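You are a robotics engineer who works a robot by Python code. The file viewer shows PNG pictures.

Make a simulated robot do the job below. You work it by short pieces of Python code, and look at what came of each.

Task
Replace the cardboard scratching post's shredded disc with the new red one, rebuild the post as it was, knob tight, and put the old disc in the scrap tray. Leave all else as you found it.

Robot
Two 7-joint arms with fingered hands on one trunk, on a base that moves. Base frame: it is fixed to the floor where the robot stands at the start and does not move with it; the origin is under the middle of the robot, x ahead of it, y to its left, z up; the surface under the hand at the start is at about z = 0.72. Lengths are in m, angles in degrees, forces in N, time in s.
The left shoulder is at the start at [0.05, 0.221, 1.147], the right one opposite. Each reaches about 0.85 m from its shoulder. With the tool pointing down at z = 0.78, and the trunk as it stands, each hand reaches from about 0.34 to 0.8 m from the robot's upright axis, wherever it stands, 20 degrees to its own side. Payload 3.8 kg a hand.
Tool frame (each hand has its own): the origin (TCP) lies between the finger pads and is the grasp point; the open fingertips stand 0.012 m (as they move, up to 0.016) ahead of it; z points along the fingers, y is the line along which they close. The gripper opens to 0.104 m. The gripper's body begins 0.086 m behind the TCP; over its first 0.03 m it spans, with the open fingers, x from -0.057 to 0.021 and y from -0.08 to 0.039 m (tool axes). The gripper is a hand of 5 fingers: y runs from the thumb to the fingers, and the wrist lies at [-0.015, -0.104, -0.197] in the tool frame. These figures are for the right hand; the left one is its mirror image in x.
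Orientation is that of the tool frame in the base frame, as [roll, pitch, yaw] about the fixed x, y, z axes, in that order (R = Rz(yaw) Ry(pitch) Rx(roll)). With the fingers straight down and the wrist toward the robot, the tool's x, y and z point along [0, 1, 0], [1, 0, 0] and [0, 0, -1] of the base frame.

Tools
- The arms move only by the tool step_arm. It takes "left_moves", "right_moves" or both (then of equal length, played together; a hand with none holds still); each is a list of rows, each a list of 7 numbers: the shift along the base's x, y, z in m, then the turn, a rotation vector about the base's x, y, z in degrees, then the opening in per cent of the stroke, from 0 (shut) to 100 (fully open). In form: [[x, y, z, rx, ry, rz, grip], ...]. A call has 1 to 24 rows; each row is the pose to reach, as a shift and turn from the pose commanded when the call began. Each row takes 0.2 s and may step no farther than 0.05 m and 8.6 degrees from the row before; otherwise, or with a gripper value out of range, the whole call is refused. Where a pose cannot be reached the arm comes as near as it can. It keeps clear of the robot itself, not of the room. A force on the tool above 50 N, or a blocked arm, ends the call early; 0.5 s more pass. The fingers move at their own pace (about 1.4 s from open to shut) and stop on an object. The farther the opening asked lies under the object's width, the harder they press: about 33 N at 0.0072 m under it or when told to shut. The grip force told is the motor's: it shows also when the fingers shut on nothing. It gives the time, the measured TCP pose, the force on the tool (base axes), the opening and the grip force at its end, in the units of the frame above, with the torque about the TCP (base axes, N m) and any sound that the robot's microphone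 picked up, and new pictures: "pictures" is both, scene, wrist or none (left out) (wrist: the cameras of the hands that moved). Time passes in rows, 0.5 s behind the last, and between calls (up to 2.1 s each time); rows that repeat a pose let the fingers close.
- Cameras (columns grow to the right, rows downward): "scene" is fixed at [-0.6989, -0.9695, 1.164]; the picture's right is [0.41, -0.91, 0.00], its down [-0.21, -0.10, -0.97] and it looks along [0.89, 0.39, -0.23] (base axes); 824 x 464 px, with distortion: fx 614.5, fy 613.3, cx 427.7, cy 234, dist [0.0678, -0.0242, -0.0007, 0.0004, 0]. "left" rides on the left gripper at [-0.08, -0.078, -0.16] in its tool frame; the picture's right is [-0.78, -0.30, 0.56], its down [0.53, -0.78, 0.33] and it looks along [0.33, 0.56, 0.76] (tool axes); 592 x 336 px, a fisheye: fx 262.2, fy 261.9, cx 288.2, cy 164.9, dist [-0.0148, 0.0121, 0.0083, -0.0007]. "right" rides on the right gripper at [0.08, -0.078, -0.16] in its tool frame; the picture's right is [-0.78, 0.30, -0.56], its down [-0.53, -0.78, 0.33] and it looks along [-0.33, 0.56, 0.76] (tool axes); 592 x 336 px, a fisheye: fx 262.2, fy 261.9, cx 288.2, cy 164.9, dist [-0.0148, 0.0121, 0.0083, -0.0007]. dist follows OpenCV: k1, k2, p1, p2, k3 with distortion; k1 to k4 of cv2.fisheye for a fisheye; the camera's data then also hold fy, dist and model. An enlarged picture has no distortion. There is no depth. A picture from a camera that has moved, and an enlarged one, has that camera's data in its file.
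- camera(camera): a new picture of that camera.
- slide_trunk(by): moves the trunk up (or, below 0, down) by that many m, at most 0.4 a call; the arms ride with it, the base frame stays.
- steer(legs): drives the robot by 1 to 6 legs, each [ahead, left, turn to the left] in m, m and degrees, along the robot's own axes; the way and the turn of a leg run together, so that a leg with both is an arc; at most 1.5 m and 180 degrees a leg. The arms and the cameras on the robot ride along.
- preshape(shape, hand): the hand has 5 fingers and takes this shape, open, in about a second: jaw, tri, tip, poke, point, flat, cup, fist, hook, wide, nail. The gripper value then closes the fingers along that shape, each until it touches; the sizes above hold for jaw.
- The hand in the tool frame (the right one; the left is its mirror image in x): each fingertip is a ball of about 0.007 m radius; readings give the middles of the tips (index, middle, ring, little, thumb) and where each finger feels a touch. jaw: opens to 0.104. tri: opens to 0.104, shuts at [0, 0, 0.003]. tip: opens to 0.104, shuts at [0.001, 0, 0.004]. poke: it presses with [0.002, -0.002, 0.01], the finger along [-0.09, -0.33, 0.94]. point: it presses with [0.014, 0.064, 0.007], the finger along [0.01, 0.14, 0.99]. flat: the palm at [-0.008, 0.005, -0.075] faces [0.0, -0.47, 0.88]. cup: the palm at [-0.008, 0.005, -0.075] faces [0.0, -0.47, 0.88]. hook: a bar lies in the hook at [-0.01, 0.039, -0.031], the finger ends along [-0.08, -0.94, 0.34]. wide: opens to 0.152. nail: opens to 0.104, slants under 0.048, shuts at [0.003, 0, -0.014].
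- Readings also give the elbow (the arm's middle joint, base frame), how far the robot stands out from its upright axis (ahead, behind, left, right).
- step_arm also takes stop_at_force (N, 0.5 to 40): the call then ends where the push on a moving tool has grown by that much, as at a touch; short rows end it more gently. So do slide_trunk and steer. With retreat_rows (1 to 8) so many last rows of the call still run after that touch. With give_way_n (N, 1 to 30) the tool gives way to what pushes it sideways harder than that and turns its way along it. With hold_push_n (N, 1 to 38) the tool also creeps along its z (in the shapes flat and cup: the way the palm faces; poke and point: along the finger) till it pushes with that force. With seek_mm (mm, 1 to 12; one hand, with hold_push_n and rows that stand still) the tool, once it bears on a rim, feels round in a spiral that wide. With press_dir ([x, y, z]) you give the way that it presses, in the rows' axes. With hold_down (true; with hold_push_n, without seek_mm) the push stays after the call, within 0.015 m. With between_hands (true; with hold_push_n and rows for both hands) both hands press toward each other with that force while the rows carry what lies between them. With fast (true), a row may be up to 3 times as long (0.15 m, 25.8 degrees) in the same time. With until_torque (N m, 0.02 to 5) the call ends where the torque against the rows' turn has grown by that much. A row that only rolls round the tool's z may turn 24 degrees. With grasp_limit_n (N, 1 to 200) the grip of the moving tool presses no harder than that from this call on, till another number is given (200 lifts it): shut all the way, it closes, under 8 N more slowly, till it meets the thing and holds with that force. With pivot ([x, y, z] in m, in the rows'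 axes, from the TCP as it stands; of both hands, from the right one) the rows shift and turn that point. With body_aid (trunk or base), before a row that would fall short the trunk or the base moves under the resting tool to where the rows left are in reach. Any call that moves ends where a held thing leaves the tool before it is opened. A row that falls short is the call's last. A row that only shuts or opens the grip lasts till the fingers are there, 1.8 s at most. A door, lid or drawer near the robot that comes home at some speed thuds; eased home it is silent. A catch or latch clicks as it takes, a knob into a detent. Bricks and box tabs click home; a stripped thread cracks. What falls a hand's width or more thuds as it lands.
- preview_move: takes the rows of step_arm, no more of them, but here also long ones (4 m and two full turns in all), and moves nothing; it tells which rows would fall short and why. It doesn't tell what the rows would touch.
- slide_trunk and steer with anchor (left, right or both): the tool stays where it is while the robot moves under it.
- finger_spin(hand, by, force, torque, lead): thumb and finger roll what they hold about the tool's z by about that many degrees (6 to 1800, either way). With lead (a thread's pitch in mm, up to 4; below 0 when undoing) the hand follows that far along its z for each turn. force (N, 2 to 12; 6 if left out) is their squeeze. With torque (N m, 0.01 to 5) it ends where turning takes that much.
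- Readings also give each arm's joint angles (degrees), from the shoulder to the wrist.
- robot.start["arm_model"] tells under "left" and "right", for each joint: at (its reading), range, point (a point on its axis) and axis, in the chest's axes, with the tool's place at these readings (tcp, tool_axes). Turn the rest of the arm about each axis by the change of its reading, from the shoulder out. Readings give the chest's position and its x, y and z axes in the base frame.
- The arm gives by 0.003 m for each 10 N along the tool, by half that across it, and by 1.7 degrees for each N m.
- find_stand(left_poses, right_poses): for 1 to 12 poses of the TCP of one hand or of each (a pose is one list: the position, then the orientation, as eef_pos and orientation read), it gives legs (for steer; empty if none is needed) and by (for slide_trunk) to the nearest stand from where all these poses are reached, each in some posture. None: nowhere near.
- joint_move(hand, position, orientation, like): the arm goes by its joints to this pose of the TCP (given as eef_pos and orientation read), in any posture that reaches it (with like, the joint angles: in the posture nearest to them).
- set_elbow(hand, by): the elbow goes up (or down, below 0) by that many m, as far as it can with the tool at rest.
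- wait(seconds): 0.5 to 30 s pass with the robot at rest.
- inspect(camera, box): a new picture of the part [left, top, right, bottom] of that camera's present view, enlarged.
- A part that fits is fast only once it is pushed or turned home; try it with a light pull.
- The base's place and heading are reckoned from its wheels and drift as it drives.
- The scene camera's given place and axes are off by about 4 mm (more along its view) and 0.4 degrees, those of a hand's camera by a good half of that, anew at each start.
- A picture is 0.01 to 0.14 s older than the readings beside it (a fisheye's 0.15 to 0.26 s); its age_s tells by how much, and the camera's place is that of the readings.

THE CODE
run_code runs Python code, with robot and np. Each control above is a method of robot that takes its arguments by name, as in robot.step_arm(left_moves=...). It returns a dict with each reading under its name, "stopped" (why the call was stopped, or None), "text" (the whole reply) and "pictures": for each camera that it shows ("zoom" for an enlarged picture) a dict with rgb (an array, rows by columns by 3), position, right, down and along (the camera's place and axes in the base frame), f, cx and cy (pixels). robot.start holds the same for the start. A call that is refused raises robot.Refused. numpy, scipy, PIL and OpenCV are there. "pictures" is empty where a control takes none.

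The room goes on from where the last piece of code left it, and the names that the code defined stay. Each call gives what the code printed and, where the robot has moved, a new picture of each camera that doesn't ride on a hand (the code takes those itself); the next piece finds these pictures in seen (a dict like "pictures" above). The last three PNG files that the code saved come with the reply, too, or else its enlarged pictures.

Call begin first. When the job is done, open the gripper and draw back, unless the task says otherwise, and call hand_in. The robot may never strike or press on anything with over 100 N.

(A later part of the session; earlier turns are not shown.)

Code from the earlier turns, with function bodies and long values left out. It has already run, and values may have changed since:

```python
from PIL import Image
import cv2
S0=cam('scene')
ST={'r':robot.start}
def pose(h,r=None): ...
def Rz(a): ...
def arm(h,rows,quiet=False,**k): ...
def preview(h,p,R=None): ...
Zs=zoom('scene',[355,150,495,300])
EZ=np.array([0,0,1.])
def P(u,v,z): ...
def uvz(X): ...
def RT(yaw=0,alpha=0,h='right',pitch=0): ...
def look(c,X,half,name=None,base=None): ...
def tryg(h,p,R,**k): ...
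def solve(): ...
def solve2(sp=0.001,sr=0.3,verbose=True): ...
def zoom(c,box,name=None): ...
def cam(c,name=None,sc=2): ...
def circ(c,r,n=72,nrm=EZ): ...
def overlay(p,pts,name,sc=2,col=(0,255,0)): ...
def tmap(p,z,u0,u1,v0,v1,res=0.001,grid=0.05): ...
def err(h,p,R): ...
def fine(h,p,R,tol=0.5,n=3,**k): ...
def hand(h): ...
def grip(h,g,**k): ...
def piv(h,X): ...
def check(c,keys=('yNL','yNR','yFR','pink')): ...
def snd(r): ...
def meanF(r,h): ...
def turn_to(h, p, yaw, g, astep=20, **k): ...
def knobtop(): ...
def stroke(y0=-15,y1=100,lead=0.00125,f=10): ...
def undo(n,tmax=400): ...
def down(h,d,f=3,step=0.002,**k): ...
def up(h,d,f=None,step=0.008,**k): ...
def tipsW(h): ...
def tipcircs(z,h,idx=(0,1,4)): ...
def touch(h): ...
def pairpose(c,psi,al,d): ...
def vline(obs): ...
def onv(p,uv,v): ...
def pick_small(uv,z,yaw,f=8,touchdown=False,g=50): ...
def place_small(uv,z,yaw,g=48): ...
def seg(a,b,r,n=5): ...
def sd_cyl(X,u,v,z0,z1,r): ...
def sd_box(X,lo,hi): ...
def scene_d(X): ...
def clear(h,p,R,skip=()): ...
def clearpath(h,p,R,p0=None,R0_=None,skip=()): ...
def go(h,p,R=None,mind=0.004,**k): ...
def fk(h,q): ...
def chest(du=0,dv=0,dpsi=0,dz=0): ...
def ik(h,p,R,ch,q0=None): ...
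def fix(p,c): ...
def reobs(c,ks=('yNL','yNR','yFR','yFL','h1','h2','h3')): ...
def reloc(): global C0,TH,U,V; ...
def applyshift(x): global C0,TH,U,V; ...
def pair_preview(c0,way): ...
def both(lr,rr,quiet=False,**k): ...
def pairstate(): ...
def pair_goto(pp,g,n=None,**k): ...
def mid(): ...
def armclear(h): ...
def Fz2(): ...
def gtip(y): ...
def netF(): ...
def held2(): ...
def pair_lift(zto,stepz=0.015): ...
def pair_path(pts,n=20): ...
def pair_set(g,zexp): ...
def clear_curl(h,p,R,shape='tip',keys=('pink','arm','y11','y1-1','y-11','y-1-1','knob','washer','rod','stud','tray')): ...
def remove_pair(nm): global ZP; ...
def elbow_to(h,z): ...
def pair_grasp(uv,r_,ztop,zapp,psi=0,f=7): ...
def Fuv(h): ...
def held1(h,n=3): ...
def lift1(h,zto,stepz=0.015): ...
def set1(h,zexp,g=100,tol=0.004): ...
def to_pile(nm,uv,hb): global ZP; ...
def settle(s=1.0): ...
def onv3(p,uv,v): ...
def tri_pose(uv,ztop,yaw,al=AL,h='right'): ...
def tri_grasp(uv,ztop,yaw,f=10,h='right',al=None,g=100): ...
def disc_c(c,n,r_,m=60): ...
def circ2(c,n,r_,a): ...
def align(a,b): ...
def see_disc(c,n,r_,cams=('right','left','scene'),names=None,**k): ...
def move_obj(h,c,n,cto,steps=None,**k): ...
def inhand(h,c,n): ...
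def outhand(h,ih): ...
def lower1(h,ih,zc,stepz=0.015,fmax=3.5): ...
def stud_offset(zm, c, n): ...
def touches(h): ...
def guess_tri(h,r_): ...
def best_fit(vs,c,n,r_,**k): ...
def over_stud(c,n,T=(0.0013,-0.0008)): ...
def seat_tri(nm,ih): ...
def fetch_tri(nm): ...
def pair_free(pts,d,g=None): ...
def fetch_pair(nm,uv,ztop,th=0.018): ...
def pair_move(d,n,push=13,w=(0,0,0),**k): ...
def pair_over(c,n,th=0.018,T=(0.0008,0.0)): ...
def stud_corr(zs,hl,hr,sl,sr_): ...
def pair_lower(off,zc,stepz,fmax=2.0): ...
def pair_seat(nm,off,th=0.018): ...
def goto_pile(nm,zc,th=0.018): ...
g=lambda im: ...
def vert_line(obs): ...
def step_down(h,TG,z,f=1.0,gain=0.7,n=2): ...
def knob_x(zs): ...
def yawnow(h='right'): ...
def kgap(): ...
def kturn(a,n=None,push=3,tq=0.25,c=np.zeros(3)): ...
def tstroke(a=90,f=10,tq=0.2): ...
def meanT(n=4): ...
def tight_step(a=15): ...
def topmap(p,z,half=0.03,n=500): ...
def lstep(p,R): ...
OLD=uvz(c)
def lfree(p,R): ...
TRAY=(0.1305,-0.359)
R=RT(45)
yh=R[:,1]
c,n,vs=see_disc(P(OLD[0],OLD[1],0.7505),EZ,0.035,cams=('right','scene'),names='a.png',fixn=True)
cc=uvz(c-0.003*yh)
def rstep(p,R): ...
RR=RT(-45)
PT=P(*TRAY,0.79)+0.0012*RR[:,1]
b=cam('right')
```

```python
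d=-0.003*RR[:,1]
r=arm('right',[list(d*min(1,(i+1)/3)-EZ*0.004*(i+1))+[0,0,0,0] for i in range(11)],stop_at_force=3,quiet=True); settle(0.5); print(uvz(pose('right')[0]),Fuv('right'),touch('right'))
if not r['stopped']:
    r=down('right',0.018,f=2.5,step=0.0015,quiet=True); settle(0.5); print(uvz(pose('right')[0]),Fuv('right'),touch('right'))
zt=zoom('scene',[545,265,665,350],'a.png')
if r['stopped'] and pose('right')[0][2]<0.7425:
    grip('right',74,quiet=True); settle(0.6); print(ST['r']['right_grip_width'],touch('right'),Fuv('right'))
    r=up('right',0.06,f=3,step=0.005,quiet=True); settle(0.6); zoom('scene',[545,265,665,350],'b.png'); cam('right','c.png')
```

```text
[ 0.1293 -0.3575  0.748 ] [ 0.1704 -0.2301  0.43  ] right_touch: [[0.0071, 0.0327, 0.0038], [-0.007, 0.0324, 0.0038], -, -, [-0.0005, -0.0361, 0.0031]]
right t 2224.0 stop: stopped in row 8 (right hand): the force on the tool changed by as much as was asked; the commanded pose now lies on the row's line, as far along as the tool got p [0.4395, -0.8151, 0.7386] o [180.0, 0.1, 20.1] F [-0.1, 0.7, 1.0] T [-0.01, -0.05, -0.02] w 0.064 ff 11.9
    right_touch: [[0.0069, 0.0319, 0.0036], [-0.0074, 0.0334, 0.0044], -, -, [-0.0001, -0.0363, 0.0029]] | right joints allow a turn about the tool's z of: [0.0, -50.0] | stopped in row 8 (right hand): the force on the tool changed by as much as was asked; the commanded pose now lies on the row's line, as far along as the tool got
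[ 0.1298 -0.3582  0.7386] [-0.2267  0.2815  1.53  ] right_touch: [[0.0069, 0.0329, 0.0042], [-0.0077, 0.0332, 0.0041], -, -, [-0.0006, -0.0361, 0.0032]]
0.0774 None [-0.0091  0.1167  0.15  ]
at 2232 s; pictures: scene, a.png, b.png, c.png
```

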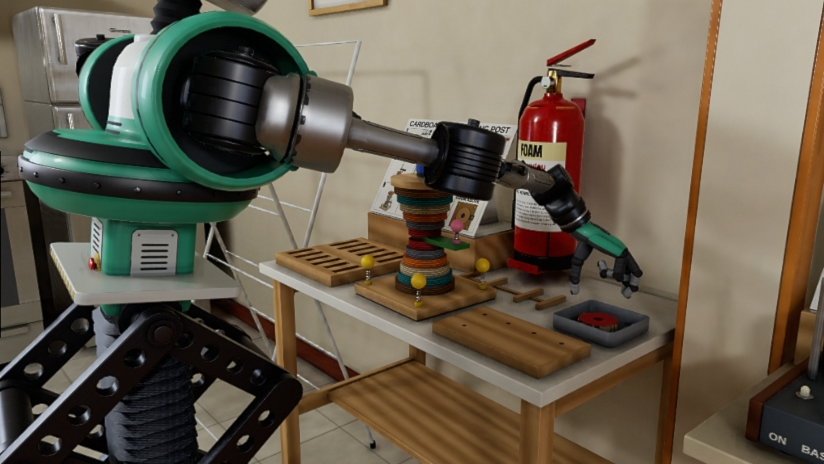

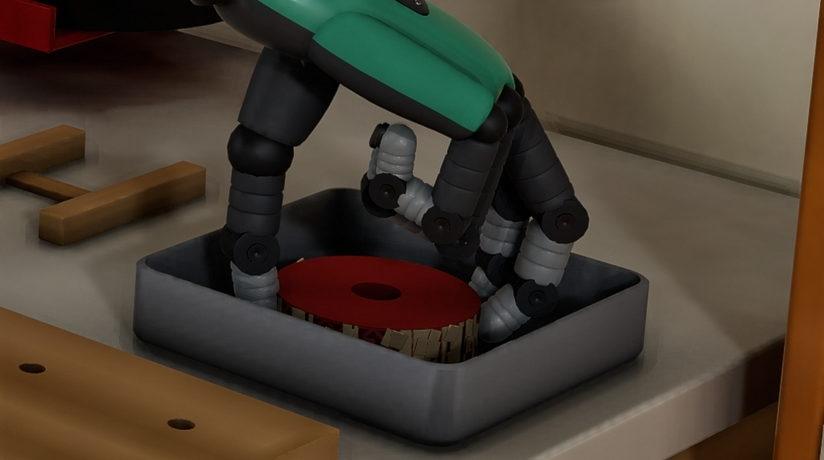

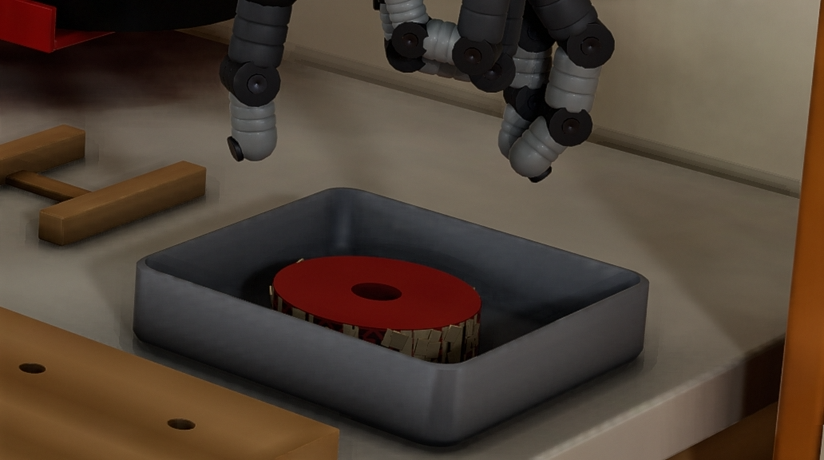

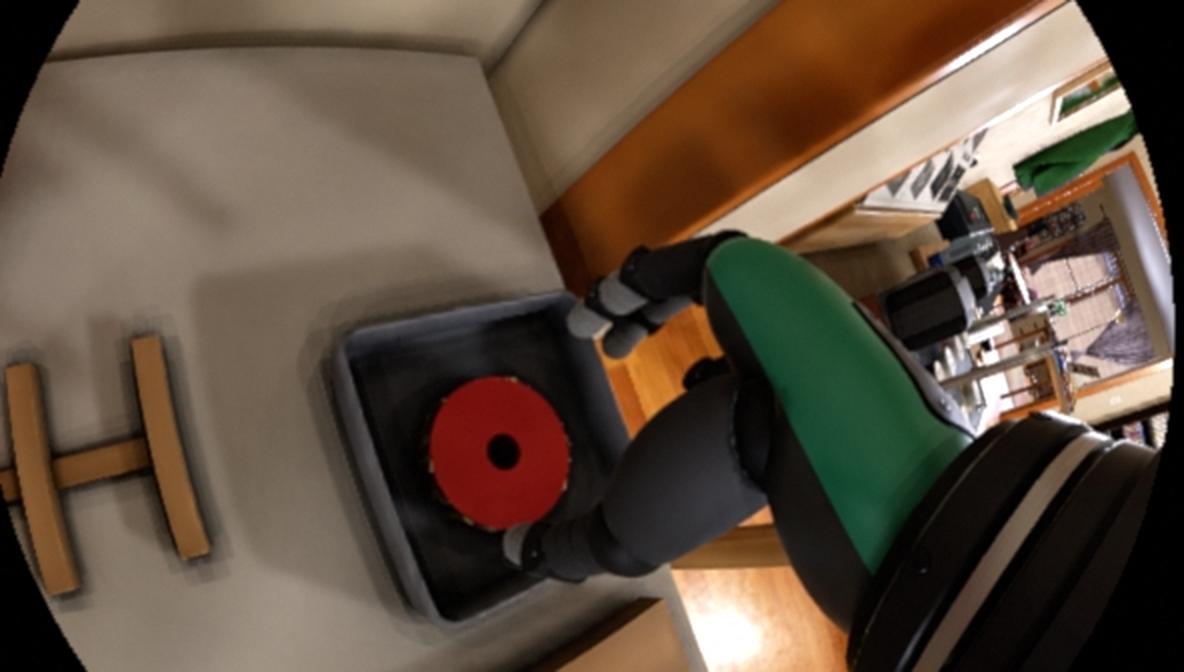

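```python
go('right',P(0.08,-0.37,0.90),RT(-20),g=100); go('right',P(-0.04,-0.36,1.02),RT(0)); go('right',P(-0.14,-0.30,1.08),RT(10))
go('left',P(-0.12,0.24,1.08),RT(-20,15,'left',5),g=100); settle(2.0)
elbow_to('right',1.2); settle(1.0)
check('scene'); print(armclear('right'),armclear('left'))
s=cam('scene'); a=S0['rgb'][110:400,250:690]; b_=s['rgb'][110:400,250:690]
Image.fromarray(cv2.resize(np.vstack([a,b_]),None,fx=2,fy=2,interpolation=cv2.INTER_CUBIC)).save('a.png')
zn=zoom('scene',[330,150,520,300]); Image.fromarray(np.vstack([Zs['rgb'],zn['rgb']])).save('b.png')
zl=look('right',P(0,0,0.9),110); zl2=look('left',P(0,0,0.9),110)
Image.fromarray(np.hstack([z_['rgb'] for z_ in (zl2,zl) if z_ is not None and z_['rgb'].shape[0]==592] or [cam('right')['rgb']])).save('c.png')
```

```text
right elbow [-0.4447 -0.5797  1.1976] None [120.8, 70.6, -89.5, 128.9, 84.2, -75.7, 45.8]
  scene yNL off mm [ 4.  -2.7  0.5]
  scene yNR off mm [ 0.5 -0.5 -0.3]
  scene yFR off mm [ 2.9 -3.6 -1.1]
  scene pink off mm [ 0.5 -0.7 -0.8]
('elbow', [-0.444, -0.577, 1.197], 'forearm axis', (0.378, 'amp'), 'hand', (0.2833, 'cap', 'palm')) ('elbow', [-0.535, 0.41, 1.253], 'forearm axis', (0.428, 'cap'), 'hand', (0.2527, 'cap', 'palm'))
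at 2248 s; pictures: scene, a.png, b.png, c.png
```

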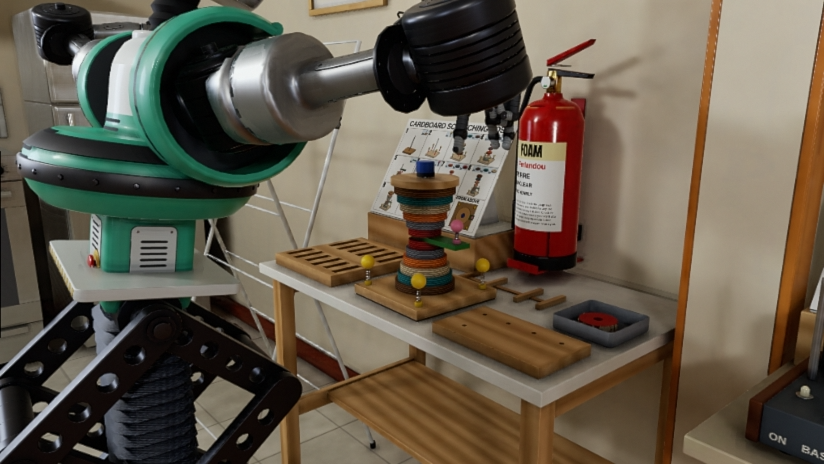

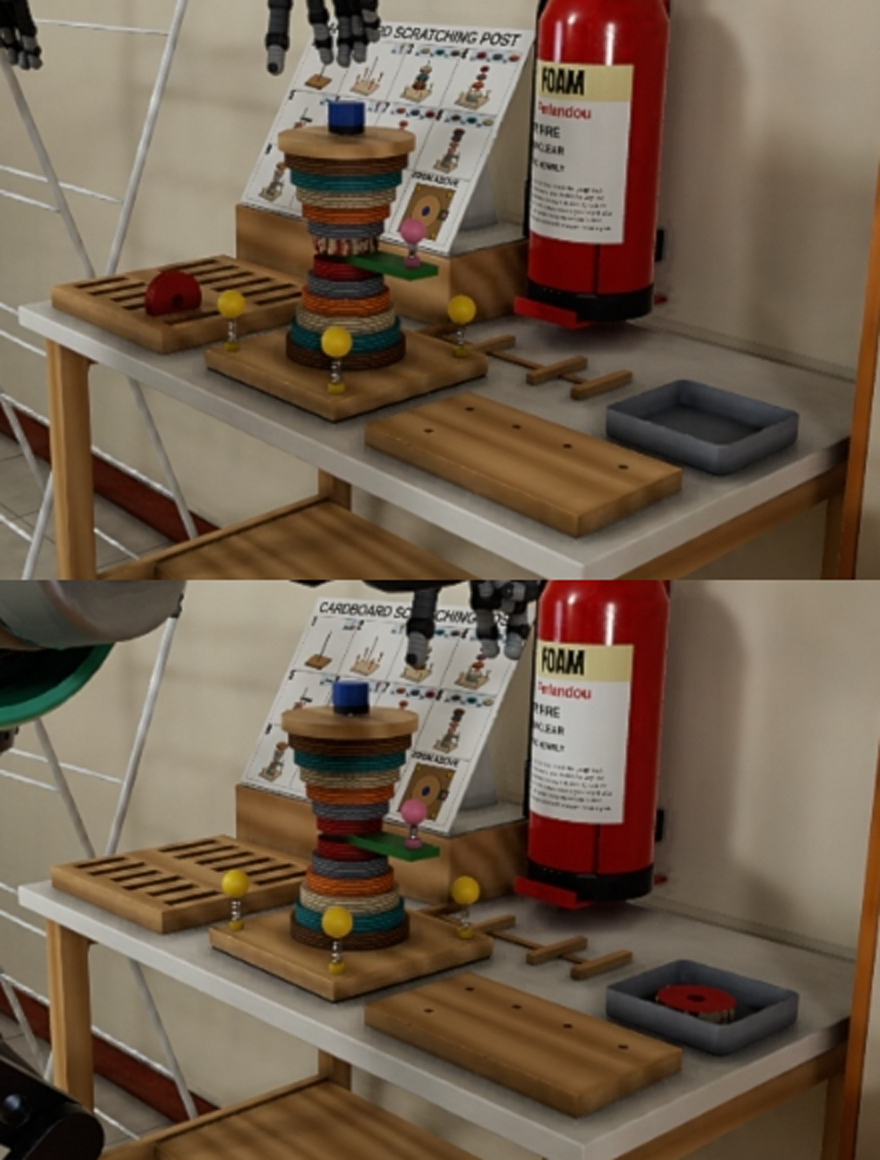

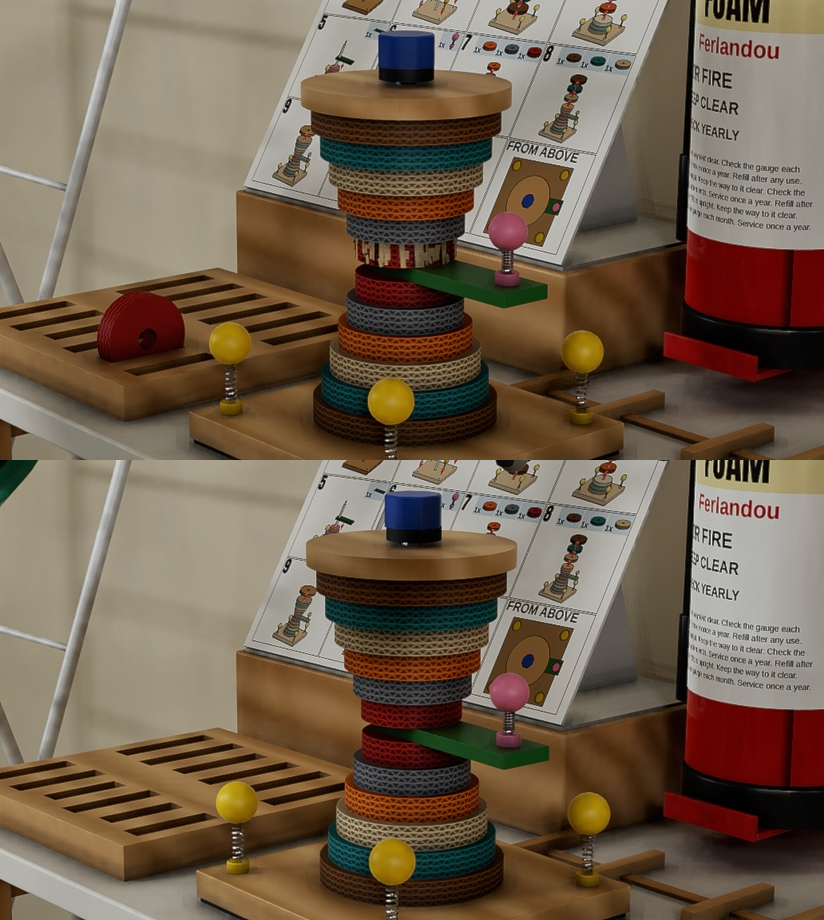

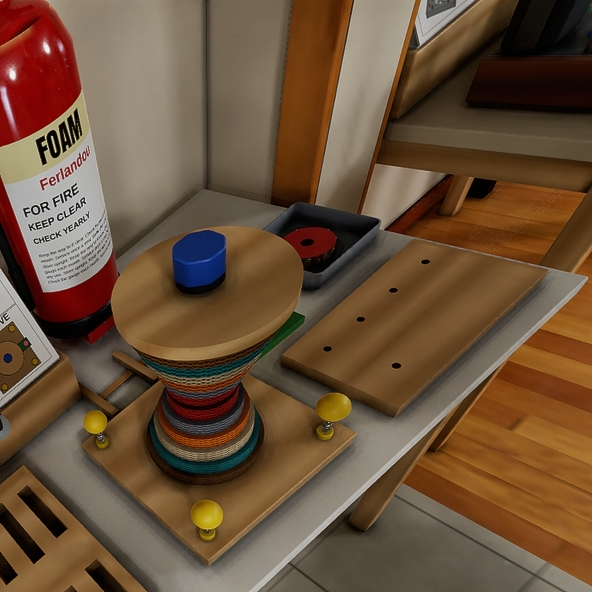

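Request:
hand_in()

```text
Handed in.
```

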